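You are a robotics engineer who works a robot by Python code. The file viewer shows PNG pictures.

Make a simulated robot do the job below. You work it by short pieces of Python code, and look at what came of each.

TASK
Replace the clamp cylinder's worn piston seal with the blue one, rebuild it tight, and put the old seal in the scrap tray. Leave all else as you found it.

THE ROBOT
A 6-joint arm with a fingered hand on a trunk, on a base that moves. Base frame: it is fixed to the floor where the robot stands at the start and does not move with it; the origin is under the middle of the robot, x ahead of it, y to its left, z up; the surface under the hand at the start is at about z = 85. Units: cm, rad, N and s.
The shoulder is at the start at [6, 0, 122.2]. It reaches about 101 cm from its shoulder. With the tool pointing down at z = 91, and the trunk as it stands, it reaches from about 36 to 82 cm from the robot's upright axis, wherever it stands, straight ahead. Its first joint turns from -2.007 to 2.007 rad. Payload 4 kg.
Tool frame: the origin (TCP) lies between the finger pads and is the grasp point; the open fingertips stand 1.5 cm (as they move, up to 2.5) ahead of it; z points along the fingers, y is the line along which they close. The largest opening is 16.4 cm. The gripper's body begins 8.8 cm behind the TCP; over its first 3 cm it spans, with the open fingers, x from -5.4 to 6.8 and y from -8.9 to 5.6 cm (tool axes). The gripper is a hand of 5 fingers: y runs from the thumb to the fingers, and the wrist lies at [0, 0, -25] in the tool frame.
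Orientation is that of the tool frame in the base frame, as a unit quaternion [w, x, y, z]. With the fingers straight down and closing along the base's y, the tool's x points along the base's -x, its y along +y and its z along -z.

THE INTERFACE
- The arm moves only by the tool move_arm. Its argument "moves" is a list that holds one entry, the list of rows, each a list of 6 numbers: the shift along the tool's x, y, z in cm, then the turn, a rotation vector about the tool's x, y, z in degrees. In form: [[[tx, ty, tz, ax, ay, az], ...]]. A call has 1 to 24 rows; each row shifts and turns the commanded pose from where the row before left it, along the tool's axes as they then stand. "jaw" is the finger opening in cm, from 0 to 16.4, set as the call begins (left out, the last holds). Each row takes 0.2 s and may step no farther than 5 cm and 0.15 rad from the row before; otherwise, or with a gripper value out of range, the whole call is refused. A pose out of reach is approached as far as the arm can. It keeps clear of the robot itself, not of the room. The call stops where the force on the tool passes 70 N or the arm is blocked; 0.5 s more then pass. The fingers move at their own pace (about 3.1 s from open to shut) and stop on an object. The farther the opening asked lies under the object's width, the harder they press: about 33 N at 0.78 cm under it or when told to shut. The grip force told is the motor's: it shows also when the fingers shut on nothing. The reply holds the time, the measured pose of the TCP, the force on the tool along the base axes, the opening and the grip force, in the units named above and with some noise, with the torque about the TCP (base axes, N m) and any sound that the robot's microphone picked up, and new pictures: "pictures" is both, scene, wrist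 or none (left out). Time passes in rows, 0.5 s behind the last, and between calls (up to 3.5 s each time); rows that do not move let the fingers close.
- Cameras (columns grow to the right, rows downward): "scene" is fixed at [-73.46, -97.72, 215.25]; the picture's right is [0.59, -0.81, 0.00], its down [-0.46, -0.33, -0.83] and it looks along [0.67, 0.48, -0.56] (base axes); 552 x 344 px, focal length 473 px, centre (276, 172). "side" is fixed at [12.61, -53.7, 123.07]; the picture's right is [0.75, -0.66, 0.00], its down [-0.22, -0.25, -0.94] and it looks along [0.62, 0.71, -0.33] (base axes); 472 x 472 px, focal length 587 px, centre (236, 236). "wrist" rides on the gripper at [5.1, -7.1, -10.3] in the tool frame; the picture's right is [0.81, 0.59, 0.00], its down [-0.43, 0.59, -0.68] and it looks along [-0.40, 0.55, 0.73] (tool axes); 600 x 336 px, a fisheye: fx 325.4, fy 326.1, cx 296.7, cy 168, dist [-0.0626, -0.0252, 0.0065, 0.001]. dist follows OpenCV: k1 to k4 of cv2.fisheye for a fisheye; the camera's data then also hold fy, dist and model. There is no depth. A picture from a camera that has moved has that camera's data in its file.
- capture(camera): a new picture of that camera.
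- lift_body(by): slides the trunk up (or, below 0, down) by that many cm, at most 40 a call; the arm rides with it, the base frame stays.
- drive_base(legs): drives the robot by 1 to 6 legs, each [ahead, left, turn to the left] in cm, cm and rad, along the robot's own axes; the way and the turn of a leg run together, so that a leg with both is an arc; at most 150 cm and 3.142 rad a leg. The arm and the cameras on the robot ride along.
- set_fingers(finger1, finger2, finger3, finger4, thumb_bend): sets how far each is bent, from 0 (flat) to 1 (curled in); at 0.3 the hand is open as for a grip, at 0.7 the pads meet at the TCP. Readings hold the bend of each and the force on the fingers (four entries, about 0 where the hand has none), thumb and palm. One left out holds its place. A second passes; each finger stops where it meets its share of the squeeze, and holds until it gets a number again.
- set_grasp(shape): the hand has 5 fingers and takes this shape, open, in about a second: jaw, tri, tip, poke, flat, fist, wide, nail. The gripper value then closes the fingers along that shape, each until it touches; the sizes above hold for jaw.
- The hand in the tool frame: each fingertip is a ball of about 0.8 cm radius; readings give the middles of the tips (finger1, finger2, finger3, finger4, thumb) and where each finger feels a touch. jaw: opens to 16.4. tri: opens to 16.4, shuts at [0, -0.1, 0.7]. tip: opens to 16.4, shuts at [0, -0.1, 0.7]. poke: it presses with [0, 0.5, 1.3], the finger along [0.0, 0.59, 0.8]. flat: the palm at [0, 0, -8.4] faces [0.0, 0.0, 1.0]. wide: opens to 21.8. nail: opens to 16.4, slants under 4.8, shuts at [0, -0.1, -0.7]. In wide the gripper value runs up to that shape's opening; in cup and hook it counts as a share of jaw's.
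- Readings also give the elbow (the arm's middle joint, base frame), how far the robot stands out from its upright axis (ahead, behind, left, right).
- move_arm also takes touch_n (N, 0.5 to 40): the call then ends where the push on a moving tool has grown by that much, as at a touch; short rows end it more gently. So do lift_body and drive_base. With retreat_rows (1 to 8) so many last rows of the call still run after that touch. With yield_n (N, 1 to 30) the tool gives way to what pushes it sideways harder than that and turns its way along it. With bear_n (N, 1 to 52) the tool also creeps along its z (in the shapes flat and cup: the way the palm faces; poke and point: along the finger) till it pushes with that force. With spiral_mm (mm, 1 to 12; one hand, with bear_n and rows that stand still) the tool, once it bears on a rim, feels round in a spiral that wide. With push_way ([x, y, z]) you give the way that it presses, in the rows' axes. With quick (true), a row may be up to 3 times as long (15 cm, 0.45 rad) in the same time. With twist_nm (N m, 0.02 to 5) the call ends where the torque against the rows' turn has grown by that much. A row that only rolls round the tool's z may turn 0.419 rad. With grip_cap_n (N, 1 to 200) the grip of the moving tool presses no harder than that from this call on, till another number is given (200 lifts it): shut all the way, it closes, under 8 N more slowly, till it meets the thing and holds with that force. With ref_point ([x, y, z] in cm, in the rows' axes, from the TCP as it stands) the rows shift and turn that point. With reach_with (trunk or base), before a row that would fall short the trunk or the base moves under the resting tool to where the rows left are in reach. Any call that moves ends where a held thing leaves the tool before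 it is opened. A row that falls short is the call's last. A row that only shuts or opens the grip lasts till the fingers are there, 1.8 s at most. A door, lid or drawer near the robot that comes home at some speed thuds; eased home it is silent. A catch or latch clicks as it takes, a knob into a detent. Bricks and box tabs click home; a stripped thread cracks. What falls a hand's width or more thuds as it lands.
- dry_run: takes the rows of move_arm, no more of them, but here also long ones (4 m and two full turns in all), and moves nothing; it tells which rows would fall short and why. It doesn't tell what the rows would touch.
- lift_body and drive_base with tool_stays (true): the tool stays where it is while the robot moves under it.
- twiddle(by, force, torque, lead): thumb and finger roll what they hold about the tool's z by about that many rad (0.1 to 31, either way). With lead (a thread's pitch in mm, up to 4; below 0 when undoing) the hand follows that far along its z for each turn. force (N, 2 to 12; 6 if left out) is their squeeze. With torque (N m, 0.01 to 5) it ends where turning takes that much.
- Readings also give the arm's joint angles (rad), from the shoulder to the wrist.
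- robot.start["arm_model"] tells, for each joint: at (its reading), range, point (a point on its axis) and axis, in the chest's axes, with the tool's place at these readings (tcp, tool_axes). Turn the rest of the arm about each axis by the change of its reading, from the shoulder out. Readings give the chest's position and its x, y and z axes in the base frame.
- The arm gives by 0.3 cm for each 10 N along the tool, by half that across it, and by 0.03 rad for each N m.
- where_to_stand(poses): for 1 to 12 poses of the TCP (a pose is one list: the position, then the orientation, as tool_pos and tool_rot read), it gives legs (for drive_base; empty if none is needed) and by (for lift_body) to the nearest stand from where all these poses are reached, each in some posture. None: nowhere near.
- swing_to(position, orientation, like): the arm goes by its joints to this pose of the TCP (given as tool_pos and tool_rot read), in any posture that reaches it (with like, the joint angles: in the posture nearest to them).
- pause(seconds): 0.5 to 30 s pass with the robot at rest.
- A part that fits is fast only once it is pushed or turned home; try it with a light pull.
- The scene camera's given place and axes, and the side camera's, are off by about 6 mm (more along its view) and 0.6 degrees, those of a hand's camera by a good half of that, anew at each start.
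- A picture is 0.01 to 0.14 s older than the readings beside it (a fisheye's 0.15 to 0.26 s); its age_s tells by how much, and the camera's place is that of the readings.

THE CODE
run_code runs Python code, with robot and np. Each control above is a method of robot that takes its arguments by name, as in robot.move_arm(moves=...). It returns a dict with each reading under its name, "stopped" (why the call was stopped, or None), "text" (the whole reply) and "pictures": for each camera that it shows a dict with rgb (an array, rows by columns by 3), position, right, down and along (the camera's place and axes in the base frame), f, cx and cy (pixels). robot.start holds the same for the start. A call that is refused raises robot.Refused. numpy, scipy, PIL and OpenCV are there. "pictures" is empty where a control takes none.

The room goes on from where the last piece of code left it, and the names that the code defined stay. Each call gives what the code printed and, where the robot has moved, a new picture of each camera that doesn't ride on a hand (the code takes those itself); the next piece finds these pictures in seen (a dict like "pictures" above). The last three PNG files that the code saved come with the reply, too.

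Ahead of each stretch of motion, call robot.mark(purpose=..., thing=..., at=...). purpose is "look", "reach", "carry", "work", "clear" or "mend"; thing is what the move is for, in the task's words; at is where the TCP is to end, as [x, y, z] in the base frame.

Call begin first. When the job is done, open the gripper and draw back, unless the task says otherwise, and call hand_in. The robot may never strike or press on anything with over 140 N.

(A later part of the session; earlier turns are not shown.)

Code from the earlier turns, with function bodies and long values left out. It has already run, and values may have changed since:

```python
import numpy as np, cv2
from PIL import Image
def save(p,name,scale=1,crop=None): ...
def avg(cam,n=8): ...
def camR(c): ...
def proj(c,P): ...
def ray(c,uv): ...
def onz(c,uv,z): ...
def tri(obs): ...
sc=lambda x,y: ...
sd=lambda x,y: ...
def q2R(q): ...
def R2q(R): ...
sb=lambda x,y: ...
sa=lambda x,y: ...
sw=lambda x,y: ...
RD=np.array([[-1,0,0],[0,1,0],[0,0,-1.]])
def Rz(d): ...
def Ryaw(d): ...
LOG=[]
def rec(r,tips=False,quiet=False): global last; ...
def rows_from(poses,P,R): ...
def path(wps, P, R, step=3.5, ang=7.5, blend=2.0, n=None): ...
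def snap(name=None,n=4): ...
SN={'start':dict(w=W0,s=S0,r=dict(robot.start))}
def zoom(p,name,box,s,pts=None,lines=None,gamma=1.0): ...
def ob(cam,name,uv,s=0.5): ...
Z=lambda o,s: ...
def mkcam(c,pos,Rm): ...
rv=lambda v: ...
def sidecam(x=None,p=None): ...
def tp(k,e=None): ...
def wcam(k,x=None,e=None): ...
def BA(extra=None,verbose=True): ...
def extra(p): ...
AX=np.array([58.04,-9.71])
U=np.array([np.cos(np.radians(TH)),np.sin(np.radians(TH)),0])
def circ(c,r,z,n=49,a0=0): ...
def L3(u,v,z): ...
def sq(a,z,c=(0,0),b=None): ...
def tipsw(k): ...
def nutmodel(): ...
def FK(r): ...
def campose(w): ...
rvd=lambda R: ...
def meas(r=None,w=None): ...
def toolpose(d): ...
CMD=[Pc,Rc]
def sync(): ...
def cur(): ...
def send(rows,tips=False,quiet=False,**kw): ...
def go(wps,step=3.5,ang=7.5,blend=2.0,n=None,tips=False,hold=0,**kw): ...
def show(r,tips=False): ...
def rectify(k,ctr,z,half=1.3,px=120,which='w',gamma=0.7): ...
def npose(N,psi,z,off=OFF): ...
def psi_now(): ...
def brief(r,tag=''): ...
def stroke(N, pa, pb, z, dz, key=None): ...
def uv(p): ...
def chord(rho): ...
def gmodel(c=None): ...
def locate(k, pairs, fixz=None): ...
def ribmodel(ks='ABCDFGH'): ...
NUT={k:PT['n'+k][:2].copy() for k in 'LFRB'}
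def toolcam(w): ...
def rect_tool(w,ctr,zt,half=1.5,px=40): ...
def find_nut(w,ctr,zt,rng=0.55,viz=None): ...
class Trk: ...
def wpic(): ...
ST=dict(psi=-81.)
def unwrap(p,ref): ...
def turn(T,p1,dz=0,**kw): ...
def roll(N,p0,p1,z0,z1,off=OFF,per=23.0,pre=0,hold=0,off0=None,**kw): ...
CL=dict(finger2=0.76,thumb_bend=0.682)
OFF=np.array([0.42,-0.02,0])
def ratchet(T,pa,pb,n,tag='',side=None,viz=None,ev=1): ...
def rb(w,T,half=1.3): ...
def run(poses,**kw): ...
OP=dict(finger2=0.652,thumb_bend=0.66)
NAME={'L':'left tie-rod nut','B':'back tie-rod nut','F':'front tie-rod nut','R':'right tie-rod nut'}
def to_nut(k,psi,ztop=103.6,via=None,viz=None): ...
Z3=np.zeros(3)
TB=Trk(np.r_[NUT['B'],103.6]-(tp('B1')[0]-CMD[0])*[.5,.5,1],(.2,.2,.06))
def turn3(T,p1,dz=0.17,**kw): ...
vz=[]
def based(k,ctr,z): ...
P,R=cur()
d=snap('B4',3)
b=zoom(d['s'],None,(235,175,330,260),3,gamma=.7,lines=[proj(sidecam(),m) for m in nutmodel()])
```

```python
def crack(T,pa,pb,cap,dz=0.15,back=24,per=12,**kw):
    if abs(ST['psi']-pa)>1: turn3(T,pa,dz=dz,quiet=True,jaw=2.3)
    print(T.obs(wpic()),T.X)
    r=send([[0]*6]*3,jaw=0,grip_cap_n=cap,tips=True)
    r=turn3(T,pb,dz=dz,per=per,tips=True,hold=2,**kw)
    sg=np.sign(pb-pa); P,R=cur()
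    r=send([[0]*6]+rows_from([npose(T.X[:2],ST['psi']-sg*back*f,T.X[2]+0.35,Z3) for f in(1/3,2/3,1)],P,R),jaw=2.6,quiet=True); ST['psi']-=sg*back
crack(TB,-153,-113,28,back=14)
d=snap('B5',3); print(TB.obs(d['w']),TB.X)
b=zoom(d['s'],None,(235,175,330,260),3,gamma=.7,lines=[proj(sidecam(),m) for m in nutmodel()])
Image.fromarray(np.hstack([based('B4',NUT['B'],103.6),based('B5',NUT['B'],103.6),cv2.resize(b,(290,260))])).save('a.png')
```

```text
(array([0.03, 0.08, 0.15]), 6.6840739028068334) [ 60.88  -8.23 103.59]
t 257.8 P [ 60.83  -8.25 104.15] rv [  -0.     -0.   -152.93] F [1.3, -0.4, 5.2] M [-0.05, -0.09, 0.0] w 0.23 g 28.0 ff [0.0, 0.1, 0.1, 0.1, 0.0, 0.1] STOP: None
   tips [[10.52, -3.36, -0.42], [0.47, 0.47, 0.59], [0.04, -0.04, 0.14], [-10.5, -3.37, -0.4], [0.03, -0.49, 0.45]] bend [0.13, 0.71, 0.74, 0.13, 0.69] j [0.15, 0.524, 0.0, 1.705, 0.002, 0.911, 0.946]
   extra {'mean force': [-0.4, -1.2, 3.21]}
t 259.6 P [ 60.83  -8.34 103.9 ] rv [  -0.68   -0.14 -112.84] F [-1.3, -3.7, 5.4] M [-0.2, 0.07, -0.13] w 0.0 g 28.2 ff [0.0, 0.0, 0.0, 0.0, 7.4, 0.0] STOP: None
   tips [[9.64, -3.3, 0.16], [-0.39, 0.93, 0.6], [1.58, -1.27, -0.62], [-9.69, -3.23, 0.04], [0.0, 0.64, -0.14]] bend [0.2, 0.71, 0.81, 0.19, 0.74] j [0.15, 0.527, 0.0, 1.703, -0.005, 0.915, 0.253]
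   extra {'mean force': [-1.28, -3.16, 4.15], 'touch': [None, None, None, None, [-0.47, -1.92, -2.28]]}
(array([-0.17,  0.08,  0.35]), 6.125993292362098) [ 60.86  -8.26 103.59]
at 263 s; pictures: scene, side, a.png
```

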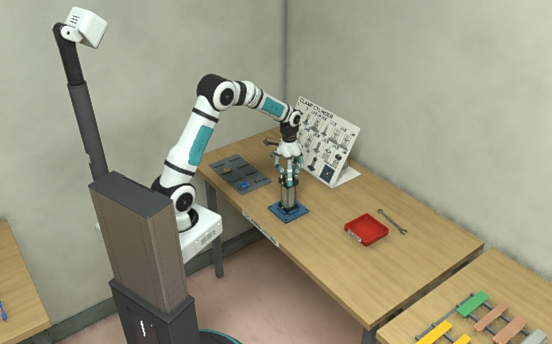

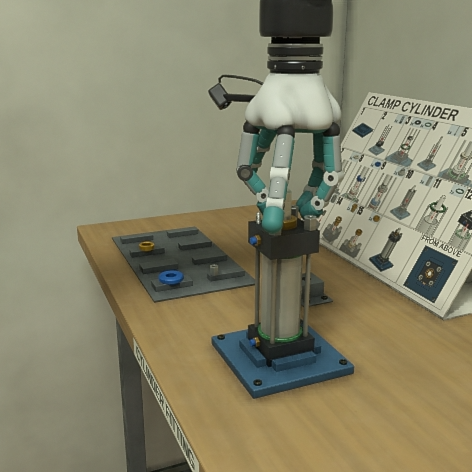

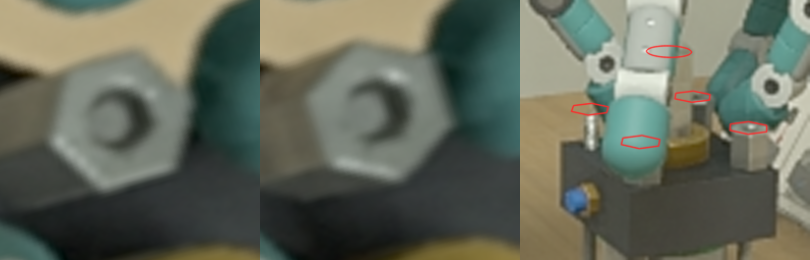

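```python
crack(TB,-150,-112,12,dz=0.2,back=15,per=13)
d=snap('B6',3); print(TB.obs(d['w']),TB.X)
b=zoom(d['s'],None,(235,175,330,260),3,gamma=.7,lines=[proj(sidecam(),m) for m in nutmodel()])
Image.fromarray(np.hstack([based('B5',NUT['B'],103.6),based('B6',NUT['B'],103.6),cv2.resize(b,(290,260))])).save('a.png')
```

```text
(array([0.03, 0.03, 0.2 ]), 6.370294046049535) [ 60.87  -8.27 103.59]
t 265.0 P [ 60.79  -8.34 103.78] rv [  -0.31   -0.31 -149.62] F [1.8, -1.8, 0.8] M [-0.01, 0.0, 0.0] w 0.96 g 7.9 ff [0.0, 5.5, 5.6, 0.1, 6.4, 0.1] STOP: None
   tips [[9.62, -3.12, 0.19], [0.77, 1.01, 0.7], [-0.85, 1.03, 0.7], [-9.81, -3.21, 0.07], [-0.01, -1.1, 0.62]] bend [0.22, 0.68, 0.68, 0.19, 0.68] j [0.15, 0.527, 0.0, 1.707, -0.005, 0.909, 0.894]
   extra {'mean force': [0.86, -0.69, 0.04], 'touch': [None, [0.37, 0.61, 0.65], [-0.56, 0.7, 0.74], None, [-0.05, -0.65, 0.64]]}
t 266.5 P [ 60.96  -8.38 103.76] rv [  -0.     -0.   -111.86] F [-0.8, -2.1, 0.0] M [-0.01, 0.0, -0.04] w 0.83 g 11.8 ff [0.0, 8.6, 5.3, 0.0, 9.5, 0.0] STOP: None
   tips [[8.83, -2.89, 0.48], [0.43, 1.08, 0.64], [-0.7, 0.79, 0.58], [-8.99, -2.93, 0.51], [-0.01, -1.1, 0.62]] bend [0.28, 0.68, 0.69, 0.26, 0.68] j [0.152, 0.527, 0.0, 1.709, -0.002, 0.906, 0.23]
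   extra {'mean force': [-0.75, -2.08, -0.13], 'touch': [None, [0.42, 0.71, 0.62], [-0.4, 0.52, 0.61], None, [0.11, -0.61, 0.56]]}
(array([ 0.13, -0.1 ,  0.35]), 6.762142127160308) [ 60.87  -8.24 103.58]
at 269 s; pictures: scene, side, a.png
```

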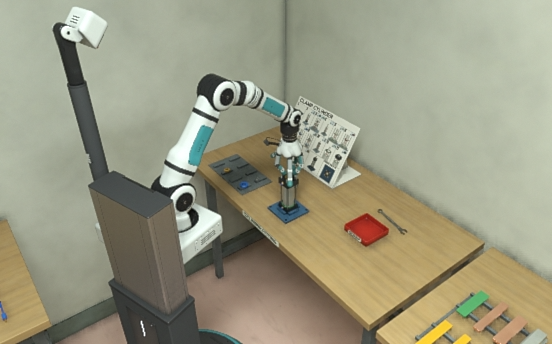

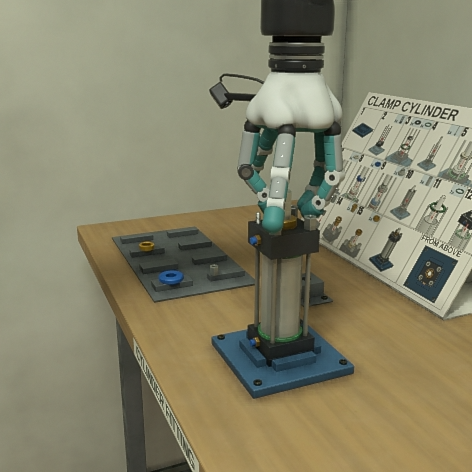

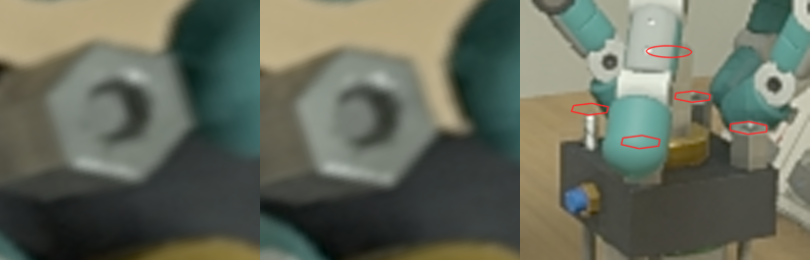

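```python
go([(CMD[0]+[0,0,0.5],None)],n=1,quiet=True,grip_cap_n=20)
rec(robot.set_fingers(finger1=0.05,finger3=0.1,finger4=0.05,**OP),quiet=True)
rec(robot.pause(seconds=2.5),True)
DZ=0.38; ims=[]
r=turn(TB,-219); show(r); print(TB.obs(wpic()),TB.X); ims.append(rb(wpic(),TB))
rec(robot.set_fingers(**CL),True); ims.append(rb(wpic(),TB))
r=turn(TB,-190); show(r); ims.append(rb(wpic(),TB))
r=turn(TB,-121); show(r,True); ims.append(rb(wpic(),TB))
rec(robot.set_fingers(**OP),quiet=True); print(TB.obs(wpic()),TB.X); ims.append(rb(wpic(),TB))
Image.fromarray(np.hstack(ims)).save('a.png')
```

```text
t 273.0 P [ 60.93  -8.35 104.46] rv [  -0.28    0.28 -126.66] F [0.0, -0.4, -0.8] M [-0.02, 0.0, -0.01] w 10.73 g 0.1 ff [0.0, 0.1, 0.0, 0.1, 0.0, 0.1] STOP: None
   tips [[11.8, -3.84, -1.57], [1.17, 1.48, 0.67], [-6.76, 9.35, -0.77], [-10.92, -3.55, -0.88], [0.02, -1.64, 0.71]] bend [0.0, 0.65, 0.1, 0.09, 0.66] j [0.15, 0.52, 0.0, 1.7, -0.003, 0.925, 0.492]
   extra {'mean force': [-0.13, 0.19, -0.01]}
t 274.4 P [ 60.54  -7.95 103.96] rv [  0.3    0.15 140.99] F [0.1, -0.1, -0.1] M [0.01, -0.02, 0.02] w 10.73 g 0.7 ff [0.1, 0.4, 0.0, 0.1, 0.0, 0.0] STOP: None
   extra {'touch': [None, [0.67, 1.35, 0.83], None, None, None]}
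(array([ 0.67, -0.09,  0.38]), 6.574813594631914) [ 60.91  -8.32 103.48]
t 275.4 P [ 60.54  -7.99 103.95] rv [  0.15   0.15 141.35] F [0.4, -2.1, -0.2] M [-0.01, 0.01, -0.02] w 10.79 g 4.6 ff [0.0, 5.7, 0.0, 0.0, 4.0, 0.0] STOP: None
   tips [[11.8, -3.84, -1.57], [0.68, 1.24, 0.55], [-6.76, 9.35, -0.77], [-10.92, -3.55, -0.88], [-0.02, -1.26, 0.6]] bend [0.0, 0.67, 0.1, 0.09, 0.67] j [0.148, 0.518, 0.0, 1.717, 0.002, 0.909, 2.098]
   extra {'mean force': [-0.21, -1.61, 0.21], 'touch': [None, [0.62, 0.73, 0.59], None, None, [0.17, -0.72, 0.62]]}
t 276.2 P [ 60.45  -8.39 103.86] rv [  0.    -0.17 170.48] F [-1.2, 0.0, 0.7] M [-0.01, 0.01, -0.06] w 10.8 g 4.9 ff [0.0, 5.0, 0.1, 0.0, 4.4, 0.0] STOP: None
   extra {'touch': [None, [0.49, 0.66, 0.51], None, None, [0.3, -0.62, 0.57]]}
t 277.2 P [ 60.68  -8.89 103.87] rv [  -0.42    0.14 -120.25] F [-0.9, -1.2, 0.3] M [-0.04, 0.04, -0.05] w 10.8 g 6.1 ff [0.0, 5.1, 0.0, 0.0, 6.5, 0.0] STOP: None
   tips [[11.8, -3.84, -1.57], [0.09, 1.13, 0.44], [-6.76, 9.35, -0.77], [-10.92, -3.55, -0.88], [-0.06, -1.07, 0.62]] bend [0.0, 0.71, 0.1, 0.09, 0.68] j [0.159, 0.525, 0.0, 1.709, -0.003, 0.911, 0.372]
   extra {'touch': [None, [0.38, 0.62, 0.43], None, None, [-0.21, -0.92, 0.63]]}
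(array([ 0.42, -0.05,  0.38]), 6.410857477373137) [ 60.91  -8.32 103.48]
at 278 s; pictures: scene, side, a.png
```

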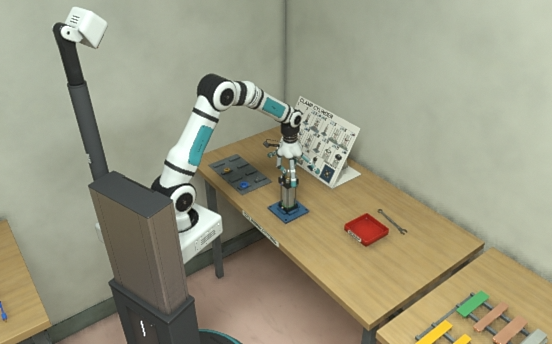

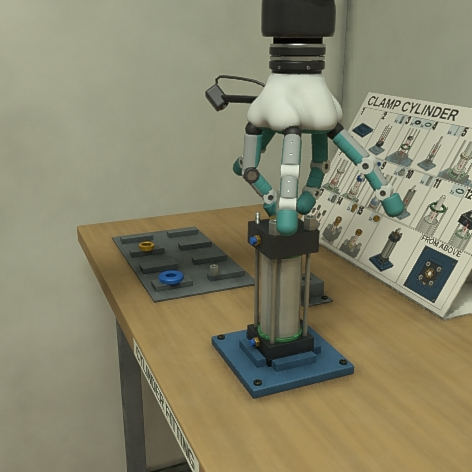

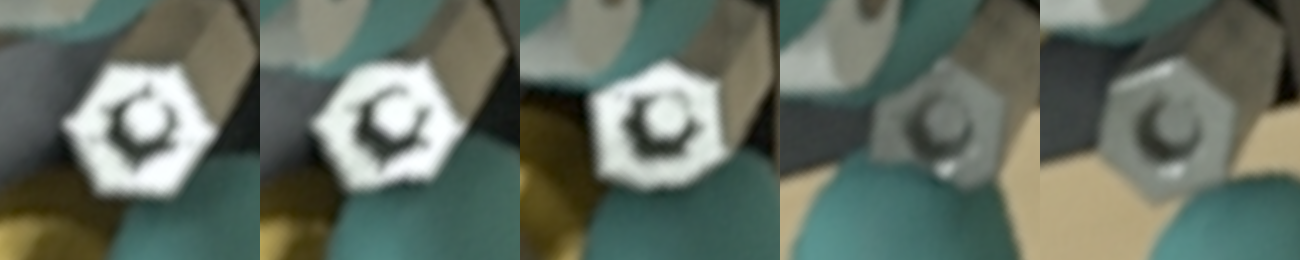

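```python
class Nut:
    def __init__(s,k,xy=None,top=103.6): s.k=k; s.xy=np.array(NUT[k] if xy is None else xy,float); s.top=top; s.d={}; s.zb=0.0
    def at(s,psi):
        key=int(round(psi))
        if key not in s.d:
            s.d[key]=s.d[min(s.d,key=lambda a:abs(a-psi))].copy() if s.d else np.zeros(2)
        return s.xy+s.d[key]
    def look(s,off,gain=0.7,viz=None,w=None):
        w=w or wpic(); P,R=cur(); s.zb+=0.4*((meas(w=w)[0][2]-P[2])-s.zb)
        zt=P[2]+s.zb-s.top; c=s.at(ST['psi']); e=R.T@(np.r_[c,0]-np.r_[P[:2],0])
        q,a,sc,ho=find_nut(w,e,zt,viz=viz)
        if sc<4.6 or ho<2.4: return None
        s.d[int(round(ST['psi']))]+=gain*((P+R@q)[:2]-c); return q[:2]
def turnN(n,p1,off,dz,**kw):
    kw.setdefault('quiet',True)
    r=roll(n.at(p1),ST['psi'],p1,0,n.top+dz-n.zb,off=off,per=kw.pop('per',23.9),**kw); ST['psi']=float(p1) if not r['stopped'] else unwrap(psi_now(),p1)
    return r
def rbN(w,n,off):
    im=rect_tool(w,off,CMD[0][2]+n.zb-n.top,1.2,80); return (255*(np.clip(im,0,255)/255)**.8).astype(np.uint8)
def spin(n,pa,pb,cnt,CL,OP,off,dz=0.32,step=0.027,ims=None,pull=False,**kw):
    for i in range(cnt):
        if abs(ST['psi']-pa)>1: turnN(n,pa,off,dz)
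        q0=n.look(off); r0=rec(robot.set_fingers(**CL),quiet=True)
        if ims is not None: ims.append(rbN(wpic(),n,off))
        n.top+=step*np.sign(pb-pa); r=turnN(n,pb,off,dz,**kw)
        if ims is not None: ims.append(rbN(wpic(),n,off))
        f=[j for j in(1,2) if 'finger%d'%(j+1) in CL][0]; t=r['fingertips'][f]; lag=np.degrees(np.arctan2(t[1],t[0]))-(54 if f==1 else 126)
        msg=''
        if pull and not r['stopped']:
            rp=send([[0,0,-0.25,0,0,0],[0]*6,[0]*6],quiet=True); msg='pull %.1f'%rp['mean force'][2]
            if rp['mean force'][2]>-1.0: print(n.k,i,'FREE?',msg,rp['finger forces']); return 'free'
        rec(robot.set_fingers(**OP),quiet=True); q1=n.look(off)
        print(n.k,i,'t',r['time_s'],'F',r['force'],'Mz',r['moment'][2],'ff',r['finger forces'][f],r['finger forces'][4],'lag %.0f'%lag,'q',q0,q1,'top %.2f zb %.2f'%(n.top,n.zb),msg,r['stopped'] or '',{k:v for k,v in r.items() if 'sound' in k or 'hear' in k} or '')
        if r['stopped'] or abs(r['force'][2])>9: return 'stop'
nB=Nut('B',TB.X[:2],103.62); nB.d={-121:np.zeros(2),-219:np.array([0.15,-0.1])}; nB.zb=0.03
CL2=dict(finger2=0.79,thumb_bend=0.695); ims=[]
send([[0]*6],quiet=True,grip_cap_n=30)
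spin(nB,-219,-121,2,CL2,OP,OFF,ims=ims)
Image.fromarray(np.hstack(ims)).save('a.png')
```

```text
B 0 t 282.9 F [2.7, 0.9, 2.5] Mz -0.03 ff 0.3 0.1 lag -121 q [ 0.4  -0.14] None top 103.65 zb -0.03  stopped in row 5: the held thing left the tool; the commanded pose is now the measured one
at 284 s; pictures: scene, side, a.png
```

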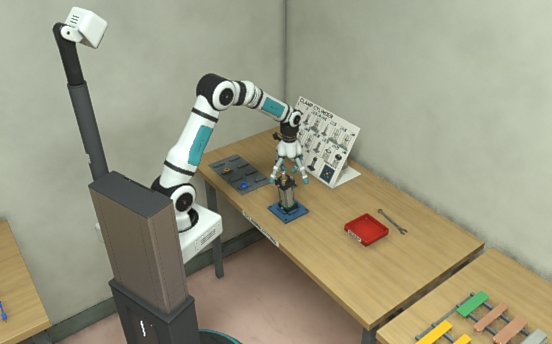

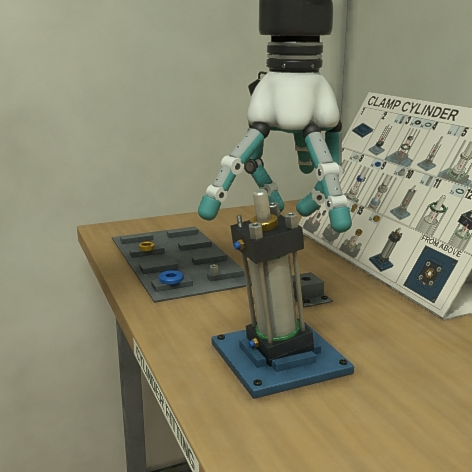

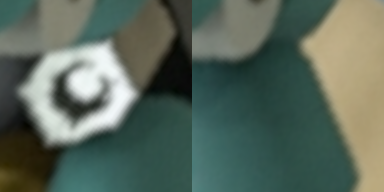

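```python
for r in LOG[-3:]: show(r,True)
d=snap('T0',4); print(CMD[0],ST)
zoom(d['s'],'a.png',(190,120,360,400),4.5,gamma=.75,pts=proj(sidecam(),tipsw('T0')))
zoom(d['w'],'b.png',(100,0,500,300),3,gamma=.75,pts=proj(wcam('T0'),tipsw('T0')),lines=[proj(wcam('T0'),m) for m in nutmodel()]);
```

```text
t 281.7 P [ 60.86  -8.15 103.78] rv [  0.3  -0.3 141.1] F [2.4, 0.0, -0.2] M [0.0, -0.04, -0.02] w 10.69 g 12.7 ff [0.1, 11.7, 0.0, 0.0, 12.7, 0.1] STOP: None
   tips [[11.73, -3.81, -1.51], [0.68, 1.27, 0.44], [-6.76, 9.35, -0.77], [-10.92, -3.55, -0.88], [-0.01, -0.98, 0.68]] bend [0.0, 0.68, 0.1, 0.09, 0.69] j [0.152, 0.52, 0.0, 1.714, 0.007, 0.908, 2.096]
   extra {'mean force': [0.74, -1.01, 0.07], 'touch': [None, [0.61, 0.84, 0.44], None, None, [-0.01, -0.43, 0.7]]}
t 282.9 P [ 60.69  -8.47 104.2 ] rv [  -0.     -0.   -164.02] F [2.7, 0.9, 2.5] M [-0.02, 0.23, -0.03] w 10.66 g 0.1 ff [0.0, 0.3, 0.1, 0.0, 0.1, 0.0] STOP: stopped in row 5: the held thing left the tool; the commanded pose is now the measured one
   tips [[11.63, -3.69, -1.46], [0.05, -0.12, -0.38], [-6.76, 9.35, -0.77], [-10.92, -3.55, -0.88], [0.1, -1.23, 0.64]] bend [0.0, 0.76, 0.1, 0.09, 0.69] j [0.155, 0.517, 0.0, 1.714, 0.002, 0.909, 1.138]
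   extra {'touch': [None, [-0.18, -0.36, 0.48], None, None, None], 'stopped in row 5': 'the held thing left the tool; the commanded pose is now the measured one'}
t 284.4 P [ 60.63  -8.46 103.95] rv [  -0.     -0.   -164.37] F [0.9, 1.0, 2.6] M [0.08, -0.01, -0.03] w 10.58 g 0.1 ff [0.1, 0.1, 0.0, 0.0, 0.0, 0.0] STOP: None
   tips [[11.63, -3.69, -1.46], [1.03, 1.4, 0.61], [-6.76, 9.35, -0.77], [-10.92, -3.55, -0.88], [-0.02, -1.65, 0.73]] bend [0.0, 0.66, 0.1, 0.09, 0.66] j [0.155, 0.517, 0.0, 1.716, 0.002, 0.909, 1.141]
   extra {'mean force': [1.36, -0.28, 1.33]}
[ 60.73  -8.39 104.15] {'psi': np.float64(-164.1113362066518)}
at 284 s; pictures: a.png, b.png
```

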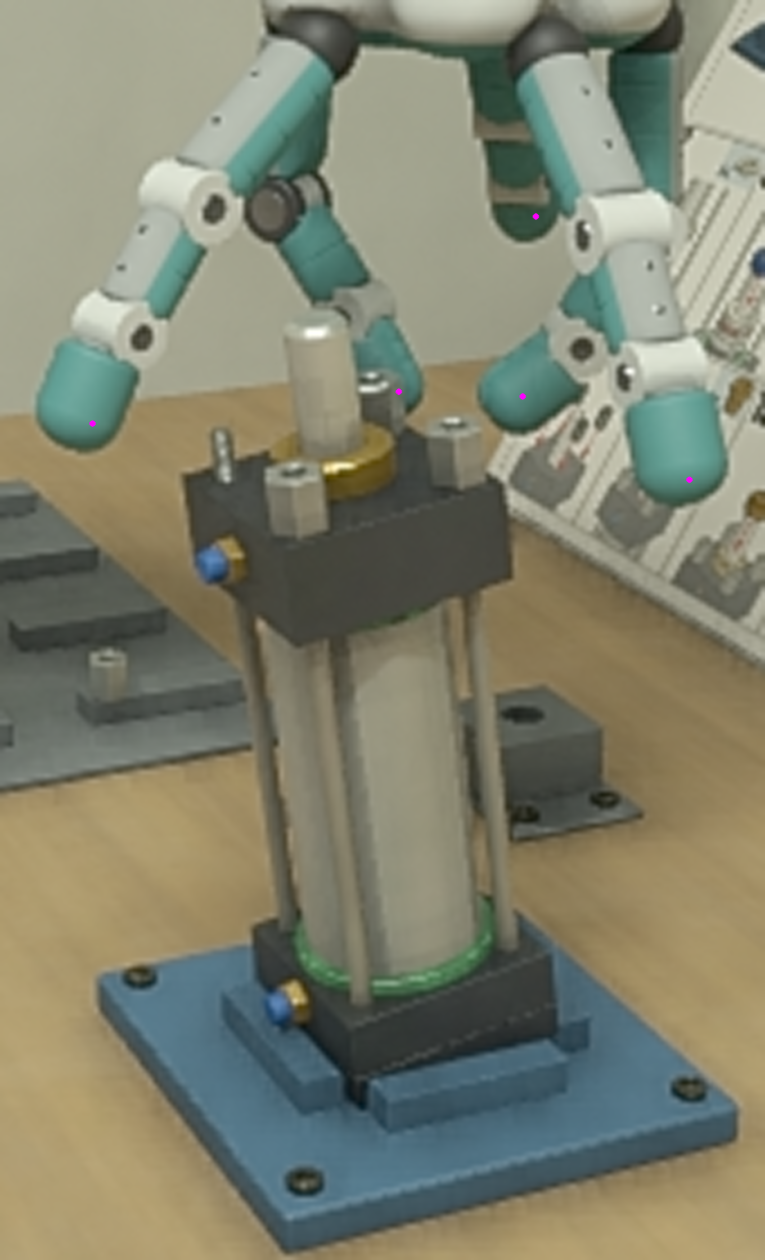

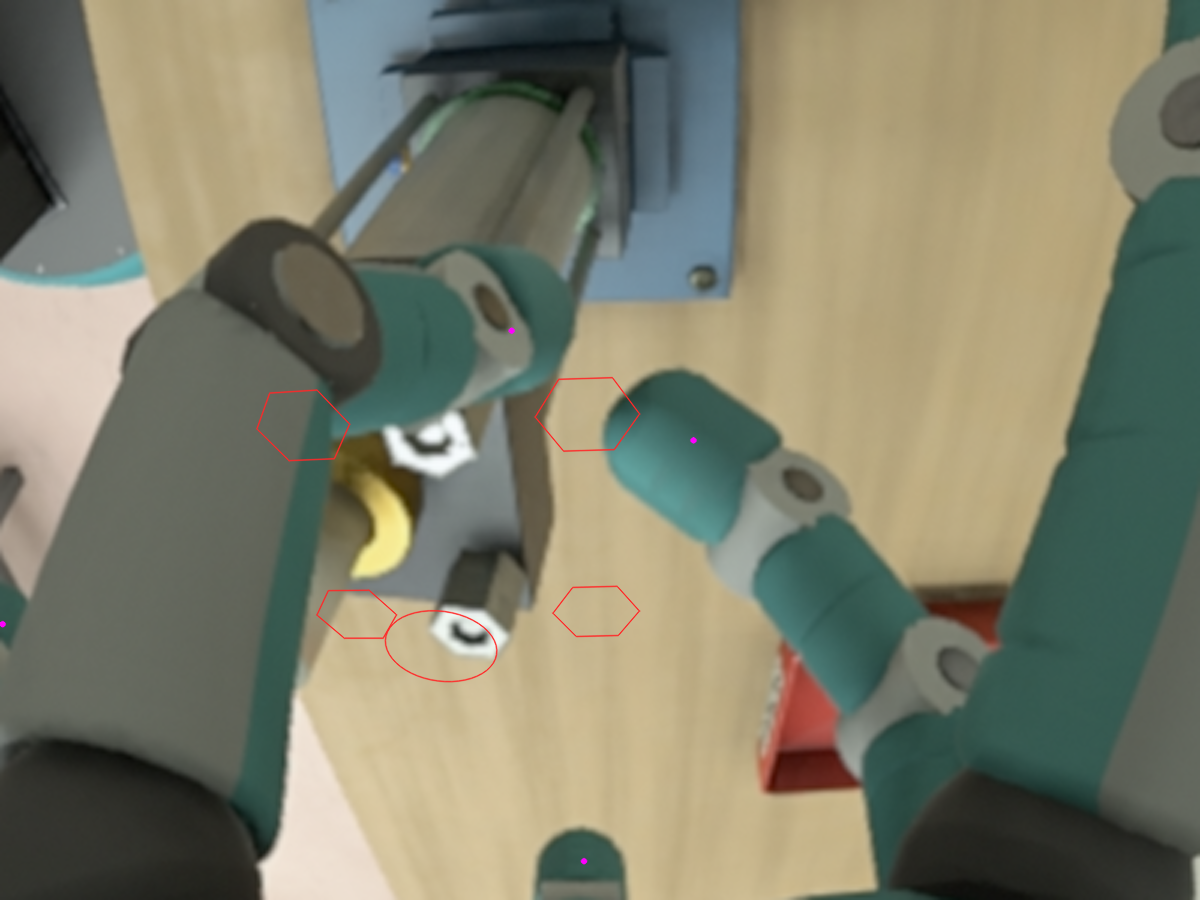

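```python
c=wcam('T0'); print('nutB',onz(c,(100+430/3,438/3),104.1),'thumb',tipsw('T0')[4])
robot.mark(purpose='mend',thing='clamp cylinder',at=[63.4,-9.3,103.4])
P,R=cur(); go([(P+1.4*U+[0,0,-0.45],None)],n=7,hold=1)
s1=avg('side',1)
go([(P+2.8*U+[0,0,-0.75],None)],n=7,hold=1)
d=snap('T1',3)
Image.fromarray(np.hstack([zoom(s,None,(200,160,360,400),3.5,gamma=.75,lines=[proj(sidecam(),m) for m in nutmodel()+[sq(2.95,88.75)]]) for s in(s1,d['s'])])).save('a.png')
```

```text
nutB [ 58.66  -7.61 104.1 ] thumb [ 60.19  -6.83 103.3 ]
t 286.3 P [ 61.85  -8.86 103.58] rv [  -0.     -0.   -164.37] F [0.5, 0.4, 0.9] M [-0.01, 0.0, 0.02] w 10.58 g 0.0 ff [0.1, 0.1, 0.1, 0.0, 0.0, 0.0] STOP: None
t 288.1 P [ 63.32  -9.42 103.2 ] rv [  -0.     -0.   -164.37] F [0.0, 0.2, -0.6] M [0.01, 0.04, 0.01] w 10.57 g 0.1 ff [0.0, 0.1, 0.0, 0.0, 0.0, 0.0] STOP: None
at 288 s; pictures: scene, side, a.png
```

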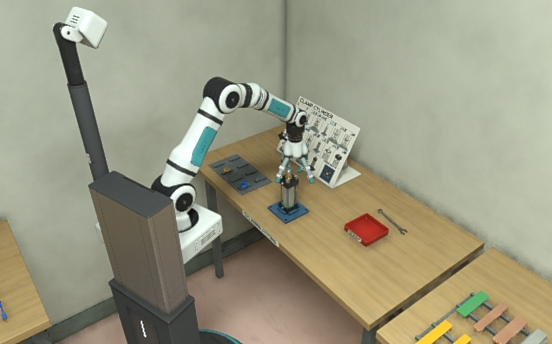

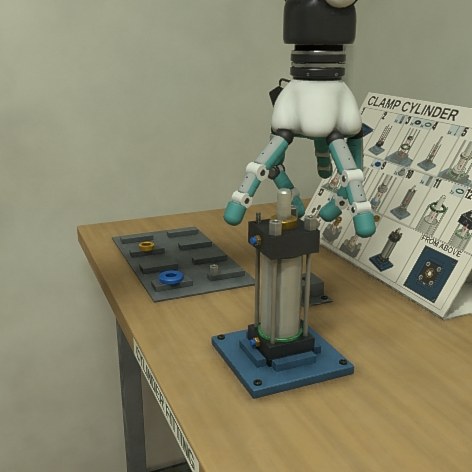

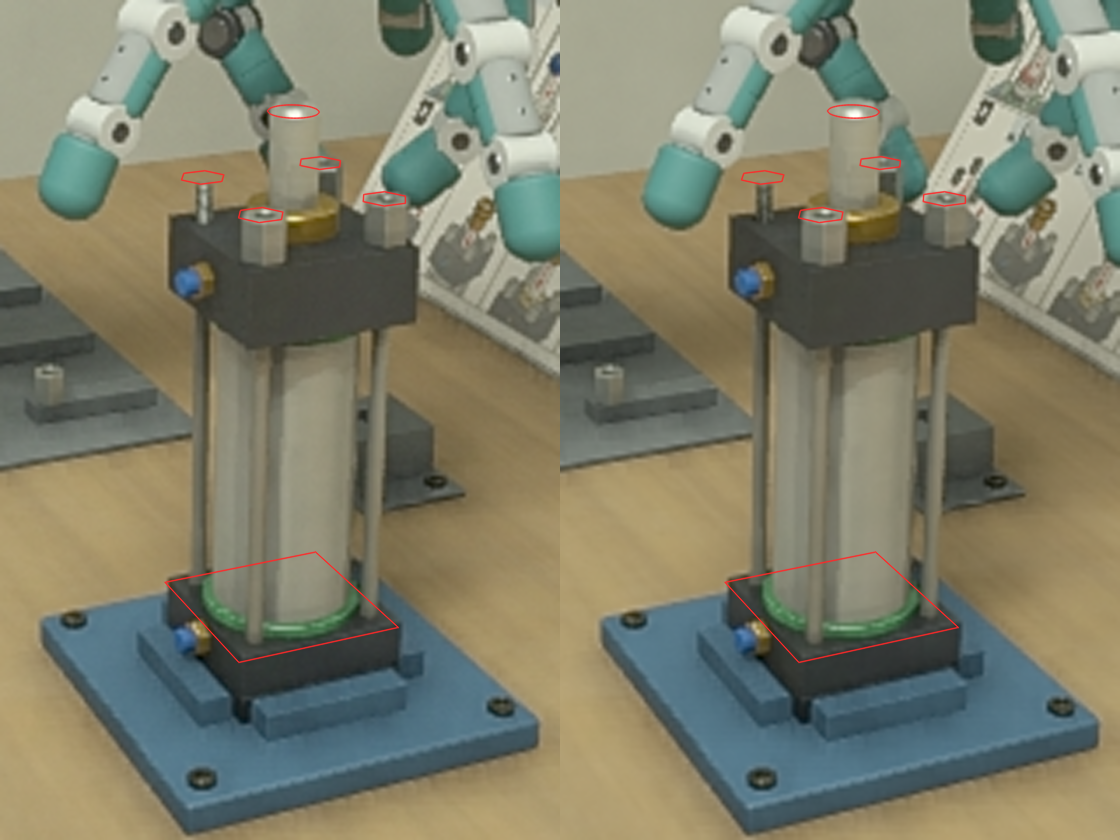

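```python
def hexang(w,q):
    px=60; im=rect_tool(w,q,q[2],1.0,px); g=cv2.GaussianBlur(np.sqrt(np.maximum(im.mean(2),1)),(0,0),1.2)
    gx=cv2.Sobel(g,cv2.CV_32F,1,0); gy=cv2.Sobel(g,cv2.CV_32F,0,1); n=g.shape[0]; c=(np.arange(n)+.5)/px-1; X,Y=np.meshgrid(c,c); r=np.hypot(X,Y)
    m=np.hypot(gx,gy); th=np.arctan2(gy,gx); rad=np.abs(gx*X+gy*Y)/np.maximum(r,1e-6)/np.maximum(m,1e-9)
    teal=cv2.dilate(((im[...,1]-im[...,0])>22).astype(np.uint8),np.ones((9,9),np.uint8))>0
    wgt=np.minimum(m,np.percentile(m,92))*(r>0.52)*(r<0.82)*(rad>0.8)*(~teal)
    z=(wgt*np.exp(6j*th)).sum()/wgt.sum(); return np.degrees(np.angle(z))/6%60,abs(z)
def hexbase(w,q,psi): a,c=hexang(w,q); return (180-a+psi)%60,c
for k,nk in [('nL2','L'),('nL4','L'),('a0','L'),('a1','L'),('a2','L'),('a3','L')]+[('B%d'%i,'B') for i in range(1,7)]:
    P,R=tp(k); e=R.T@(np.r_[NUT[nk],103.6]-P); q=find_nut(SN[k]['w'],e,e[2])[0]; M=R@RD.T; psi=np.degrees(np.arctan2(M[1,0],M[0,0]))
    print(k,np.round(hexbase(SN[k]['w'],q,psi),2))
```

```text
nL2 [13.8   0.53]
nL4 [33.4   0.63]
a0 [30.43  0.48]
a1 [8.61 0.55]
a2 [2.99 0.57]
a3 [40.64  0.46]
B1 [10.96  0.62]
B2 [15.36  0.63]
B3 [13.76  0.61]
B4 [16.95  0.61]
B5 [48.65  0.53]
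B6 [50.2   0.54]
at 288 s; pictures: none, as the robot has not moved
```

```python
robot.mark(purpose='reach',thing=NAME['F'],at=[55.35,-11.1,103.85])
sync(); P,R=cur(); Pn=np.r_[NUT['F'],106.6]
go([(P+[0.3,0,5.6],None),(Pn+[-0.3,-0.2,2.4],Ryaw(-185)),(Pn,None)],step=2.2,blend=1.2,jaw=2.5,grip_cap_n=24,tips=True); ST['psi']=-185.
OP4=dict(finger2=0.655,finger3=0.655,finger4=0.655,thumb_bend=0.655)
rec(robot.set_fingers(finger1=0.05,**OP4),True)
nF=Nut('F'); vz=[]; print(nF.look(Z3,1.0,vz),nF.d,nF.zb)
rec(robot.pause(seconds=3),True)
d=snap('F0',2); zoom(d['w'],'a.png',(170,40,430,240),3,gamma=.8,lines=[proj(wcam('F0'),m) for m in nutmodel()]);
```

```text
t 290.4 P [ 55.16 -11.04 106.47] rv [  0.    -0.18 175.19] F [-0.1, -0.3, 0.1] M [0.0, 0.01, 0.0] w 2.68 g 0.0 ff [0.0, 0.1, 0.1, 0.0, 0.1, 0.0] STOP: None
   tips [[11.29, -3.7, -1.15], [1.27, 1.67, 0.62], [-1.35, 1.99, 0.72], [-11.31, -3.74, -1.25], [0.0, -2.08, 0.71]] bend [0.0, 0.64, 0.62, 0.0, 0.64] j [0.223, 0.365, 0.0, 1.878, 0.003, 0.897, 1.428]
t 291.7 P [ 55.36 -10.94 106.64] rv [  0.    0.  175.3] F [0.2, 0.1, 0.3] M [0.01, 0.03, -0.01] w 9.92 g 0.0 ff [0.0, 0.0, 0.0, 0.0, 0.0, 0.1] STOP: None
   tips [[11.19, -3.65, -1.0], [1.12, 1.51, 0.61], [-1.16, 1.48, 0.52], [-7.04, -2.32, 1.21], [-0.02, -1.78, 0.62]] bend [0.0, 0.65, 0.65, 0.37, 0.64] j [0.223, 0.367, 0.0, 1.876, 0.003, 0.897, 1.428]
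   extra {'mean force': [0.16, 0.12, -0.09]}
[0.3  0.12] {-185: array([ 0.29, -0.15])} -0.02382986846675408
t 294.7 P [ 55.36 -10.94 106.64] rv [  0.    0.  175.3] F [-0.8, 1.2, -0.8] M [0.04, 0.01, 0.03] w 9.92 g 0.0 ff [0.1, 0.0, 0.0, 0.0, 0.0, 0.1] STOP: None
   tips [[11.19, -3.65, -1.0], [1.12, 1.51, 0.61], [-1.16, 1.48, 0.52], [-1.68, -0.66, 0.75], [-0.08, -1.9, 0.63]] bend [0.0, 0.65, 0.65, 0.65, 0.64] j [0.223, 0.367, 0.0, 1.876, 0.003, 0.897, 1.428]
   extra {'mean force': [0.01, 0.07, -0.14]}
at 295 s; pictures: scene, side, a.png
```

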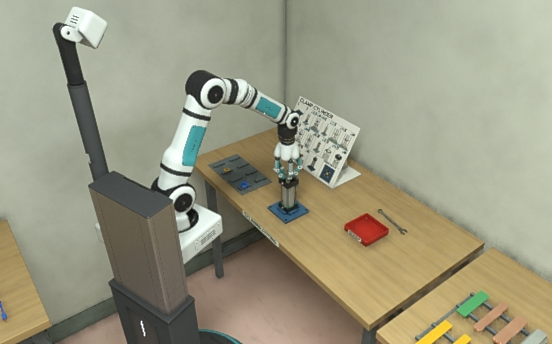

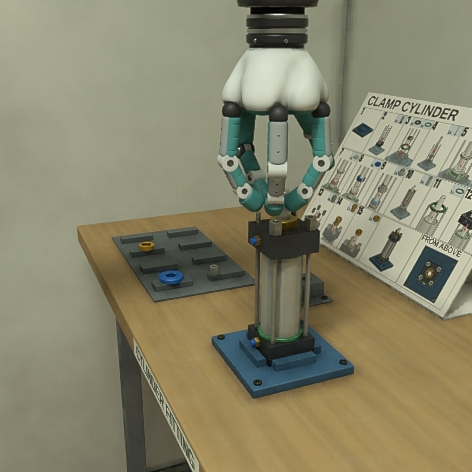

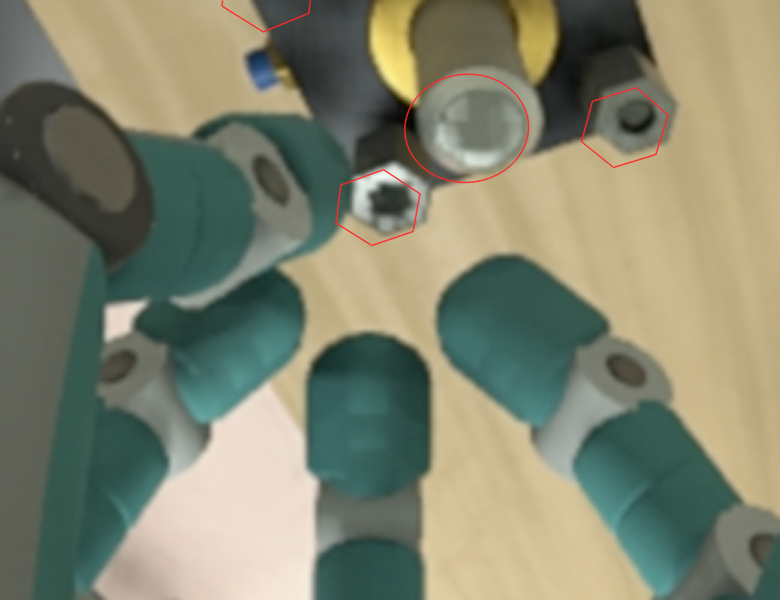

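```python
sh=np.array([0.15,-0.1])
for k in NUT: NUT[k]=NUT[k]+sh
AX=AX+sh; nF.xy=NUT['F'].copy(); nF.d={k:v-sh for k,v in nF.d.items()}
def down(n,psi,off,dz):
    Pn,Rn=npose(n.at(psi),psi,n.top+dz-n.zb,off); r=go([(Pn+[0,0,1.7],Ryaw((psi+ST['psi'])/2)),(Pn,Rn)],step=0.8,blend=.3,quiet=True); ST['psi']=float(psi); return r
show(down(nF,-192,Z3,0.2)); vz=[]; w=wpic(); q=nF.look(Z3,0.8,vz,w); print(q,nF.d,nF.zb,hexbase(w,np.r_[q,0.2],ST['psi']))
robot.mark(purpose='work',thing=NAME['F'],at=[55.5,-11.2,103.8])
if np.linalg.norm(q)>0.15: go([npose(nF.at(-192),-192,nF.top+0.2-nF.zb,Z3)],n=1,quiet=True)
CL4=dict(finger2=0.74,finger3=0.74,finger4=0.74,thumb_bend=0.70)
rec(robot.set_fingers(**CL4),True); vz.append(cv2.resize(rbN(wpic(),nF,Z3),(240,240)))
Image.fromarray(np.hstack(vz)).save('a.png')
```

```text
t 296.0 P [ 55.52 -11.38 103.9 ] rv [ -0.17  -0.68 167.82] F [-0.1, -0.1, 0.0] M [0.01, -0.01, -0.03] w 9.92 g 0.0 ff [0.1, 0.0, 0.0, 0.0, 0.0, 0.0] STOP: None
[ 0.2 -0.3] {-185: array([ 0.14, -0.05]), -192: array([0.34, 0.15])} -0.0011298060658225494 (np.float32(10.779648), np.float32(0.5314207))
t 297.7 P [ 55.74 -11.03 104.02] rv [  0.17  -0.34 167.95] F [-3.2, 0.5, 2.9] M [-0.08, 0.05, -0.02] w 10.1 g 13.8 ff [0.0, 6.6, 6.3, 4.3, 9.6, 0.1] STOP: None
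   tips [[11.26, -3.63, -0.98], [0.8, 1.14, 0.89], [-0.92, 1.31, 0.93], [-1.15, -0.42, 0.7], [-0.02, -0.89, 0.68]] bend [0.0, 0.66, 0.65, 0.68, 0.7] j [0.222, 0.419, 0.0, 1.873, 0.007, 0.85, 1.552]
   extra {'mean force': [-1.76, 0.23, 1.98], 'touch': [None, [0.39, 0.77, 0.8], [-0.49, 0.89, 0.86], [-0.72, -0.03, 0.7], [-0.02, -0.36, 0.69]]}
at 298 s; pictures: scene, side, a.png
```

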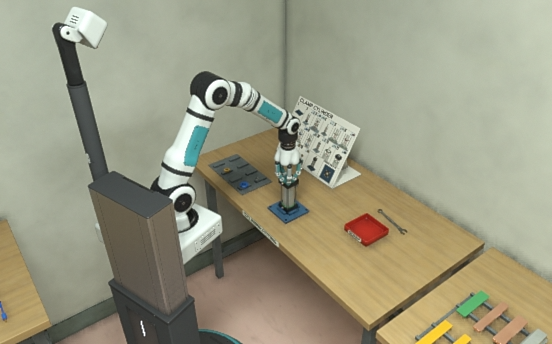

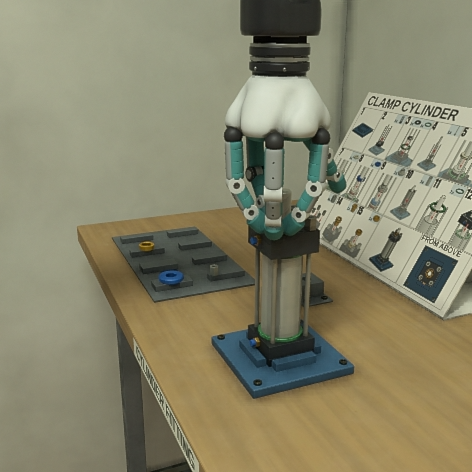

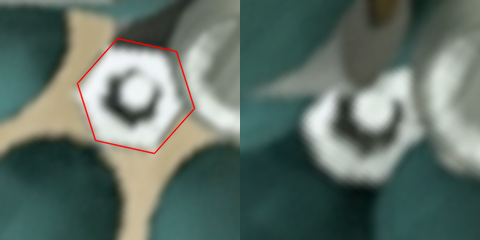

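```python
O4=np.array([0.0,0.22,0]); ims=[]
for p in(-166,-140):
    nF.d[p]=nF.d[-192]*0.8
    r=turnN(nF,p,O4,0.2,per=9,hold=2); show(r,True); ims.append(rbN(wpic(),nF,Z3))
    if r['stopped']: break
OP4=dict(finger2=0.66,finger3=0.655,finger4=0.655,thumb_bend=0.66)
rec(robot.set_fingers(**OP4),quiet=True)
w=wpic(); q=nF.look(O4,0.6,None,w); ims.append(rbN(w,nF,Z3)); print(q,None if q is None else hexbase(w,np.r_[q,0.2],ST['psi']))
Image.fromarray(np.hstack(ims)).save('a.png')
```

```text
t 298.7 P [ 55.6  -10.9  104.06] rv [  -0.     -0.   -165.86] F [1.6, 1.3, 2.5] M [-0.07, 0.01, -0.12] w 10.1 g 15.2 ff [0.0, 7.6, 6.3, 5.4, 12.1, 0.0] STOP: None
   tips [[11.26, -3.63, -0.98], [0.5, 1.3, 0.79], [-1.04, 1.26, 0.91], [-1.07, -0.53, 0.62], [-0.05, -0.76, 0.68]] bend [0.0, 0.66, 0.64, 0.68, 0.7] j [0.216, 0.415, 0.0, 1.878, -0.002, 0.846, 1.108]
   extra {'mean force': [1.28, 0.73, 2.15], 'touch': [None, [0.34, 0.8, 0.83], [-0.9, 0.69, 0.91], [-0.81, -0.09, 0.69], [-0.26, -0.4, 0.68]]}
t 300.2 P [ 55.65 -11.01 103.85] rv [  -0.     -0.15 -139.87] F [-1.8, -3.1, 2.9] M [-0.06, -0.02, 0.01] w 10.08 g 5.9 ff [0.0, 3.7, 2.7, 3.1, 2.8, 0.1] STOP: None
   tips [[11.12, -3.74, -1.0], [0.38, 0.85, 0.7], [-0.66, 0.63, 0.7], [-0.75, -0.42, 0.46], [-0.02, -1.15, 0.93]] bend [0.0, 0.69, 0.7, 0.71, 0.7] j [0.218, 0.415, 0.0, 1.881, -0.003, 0.845, 0.654]
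   extra {'mean force': [-1.77, -2.15, 1.29], 'touch': [None, [0.46, 0.54, 0.77], [-0.35, 0.4, 0.64], [-0.43, -0.3, 0.44], [0.03, -0.72, 0.89]]}
[ 0.03 -0.15] (np.float32(15.85257), np.float32(0.6591919))
at 302 s; pictures: scene, side, a.png
```

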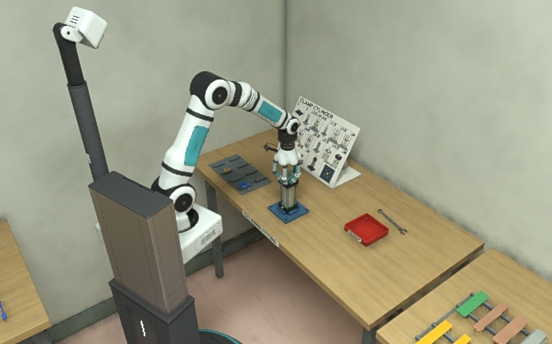

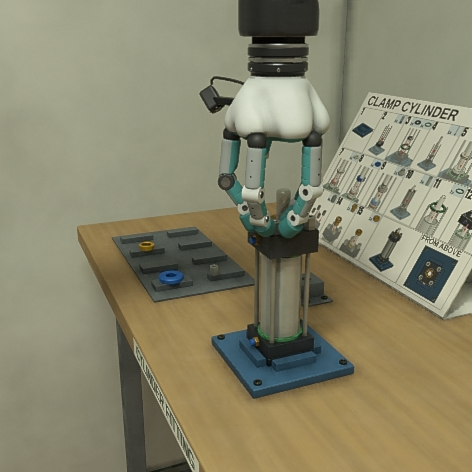

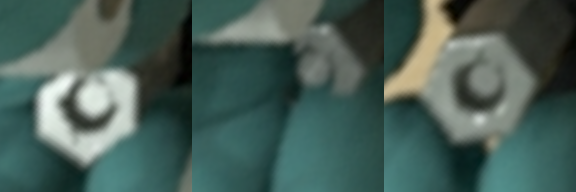

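```python
def angle(n,off,dz=None):
    w=wpic(); q=n.look(off,0.6,None,w)
    if q is None: return None,None,w
    a,c=hexbase(w,np.r_[q,CMD[0][2]+n.zb-n.top],ST['psi']); return q,round(float(a),1),w
turnN(nF,-185,Z3,0.25); q,a0,w=angle(nF,Z3); ims=[rbN(w,nF,Z3)]; print(q,a0)
rec(robot.set_fingers(finger2=0.72,finger3=0.72,finger4=0.72,thumb_bend=0.685),True); ims.append(rbN(wpic(),nF,Z3))
nF.d[-153]=nF.d[-140].copy(); r=turnN(nF,-153,Z3,0.25,per=11,hold=2); show(r,True); ims.append(rbN(wpic(),nF,Z3))
rec(robot.set_fingers(**OP4),quiet=True); q,a1,w=angle(nF,Z3); ims.append(rbN(w,nF,Z3)); print(q,a1)
Image.fromarray(np.hstack(ims)).save('a.png')
```

```text
None None
t 304.1 P [ 55.52 -11.29 103.9 ] rv [  0.18   0.18 175.19] F [-0.9, 0.7, 4.2] M [-0.05, 0.05, -0.04] w 10.02 g 13.6 ff [0.1, 6.7, 6.2, 5.9, 8.5, 0.0] STOP: None
   tips [[11.12, -3.74, -1.0], [0.8, 0.97, 0.88], [-0.7, 1.01, 0.8], [-1.14, -0.37, 0.89], [-0.05, -1.33, 0.63]] bend [0.0, 0.67, 0.67, 0.66, 0.68] j [0.223, 0.415, 0.0, 1.88, -0.005, 0.846, 1.435]
   extra {'mean force': [-0.92, 0.13, 2.06], 'touch': [None, [0.24, 0.54, 0.78], [-0.4, 0.53, 0.77], [-0.67, -0.25, 0.91], [-0.08, -0.72, 0.71]]}
t 305.5 P [ 55.58 -10.88 104.01] rv [   0.31   -0.16 -152.93] F [1.1, -1.8, 1.7] M [0.11, 0.02, 0.0] w 9.98 g 1.3 ff [0.1, 0.1, 0.1, 2.5, 0.6, 0.0] STOP: None
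   tips [[11.12, -3.74, -1.0], [0.48, 0.89, 0.72], [-0.31, 0.56, 0.59], [-0.71, -0.2, 0.74], [0.03, -1.62, 0.88]] bend [0.0, 0.69, 0.71, 0.7, 0.68] j [0.218, 0.41, 0.0, 1.885, 0.002, 0.841, 0.878]
   extra {'mean force': [-1.31, -3.24, 5.36], 'touch': [None, None, None, [-0.41, 0.01, 0.99], [0.17, -0.93, 0.82]]}
[-0.07  0.18] 14.8
at 307 s; pictures: scene, side, a.png
```

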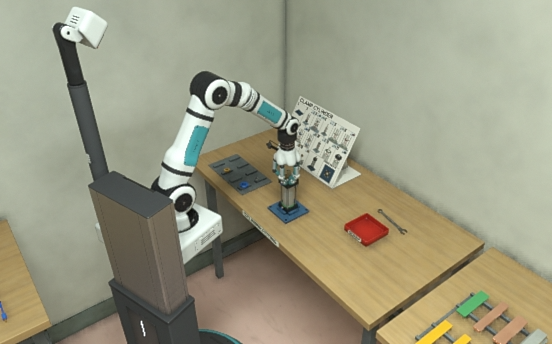

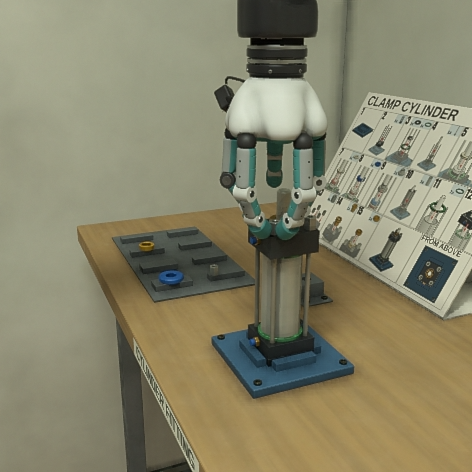

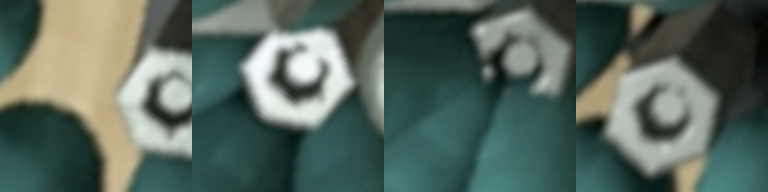

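```python
nF.d={-153:nF.d[-153].copy()}; print(nF.d,nF.zb)
turnN(nF,-183,Z3,0.2,per=8,pre=1,jaw=2.8); q,a0,w=angle(nF,Z3); ims=[rbN(w,nF,Z3)]; print(q,a0)
if q is not None and np.linalg.norm(q)>0.12: go([npose(nF.at(-183),-183,nF.top+0.2-nF.zb,Z3)],n=1,quiet=True)
r=rec(robot.twiddle(by=-0.55,force=10),True); print(r['text'].split('chest axes')[1][-120:]); sync(); ST['psi']=unwrap(psi_now(),-150); ims.append(rbN(wpic(),nF,Z3))
turnN(nF,-170,Z3,0.25,per=8,pre=1,jaw=2.7); q,a1,w=angle(nF,Z3); ims.append(rbN(w,nF,Z3)); print(q,a1)
Image.fromarray(np.hstack(ims)).save('a.png')
```

```text
{-153: array([0.15, 0.19])} 0.07600141590007838
[-0.05  0.  ] 14.1
t 315.7 P [ 55.9  -11.07 103.77] rv [  -0.    -0.  -151.4] F [-1.1, -0.1, -0.4] M [0.01, 0.01, 0.01] w 1.18 g 0.0 ff [0.0, 0.3, 0.7, 0.0, 0.5, 0.0] STOP: None
   tips [[8.88, -2.97, 0.54], [0.73, 1.04, 0.61], [-1.04, 1.07, 0.7], [-8.98, -2.89, 0.51], [0.0, -1.33, 0.58]] bend [0.28, 0.68, 0.66, 0.26, 0.67] j [0.22, 0.422, 0.0, 1.874, 0.0, 0.845, 0.852]
   extra {'mean force': [0.76, 0.67, -0.07], 'touch': [None, [1.4, 0.8, 0.89], [-0.63, 0.62, 0.72], None, [-0.11, -0.73, 0.54]], 'fingers rolled': -0.559, 'strokes': 1}
: [[1.0, 0.0, -0.0014], [0.0, 1.0, -0.0004], [0.0014, 0.0004, 1.0]]
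fingers rolled: -0.559
strokes: 1
[-0.07  0.1 ] 14.9
at 317 s; pictures: scene, side, a.png
```

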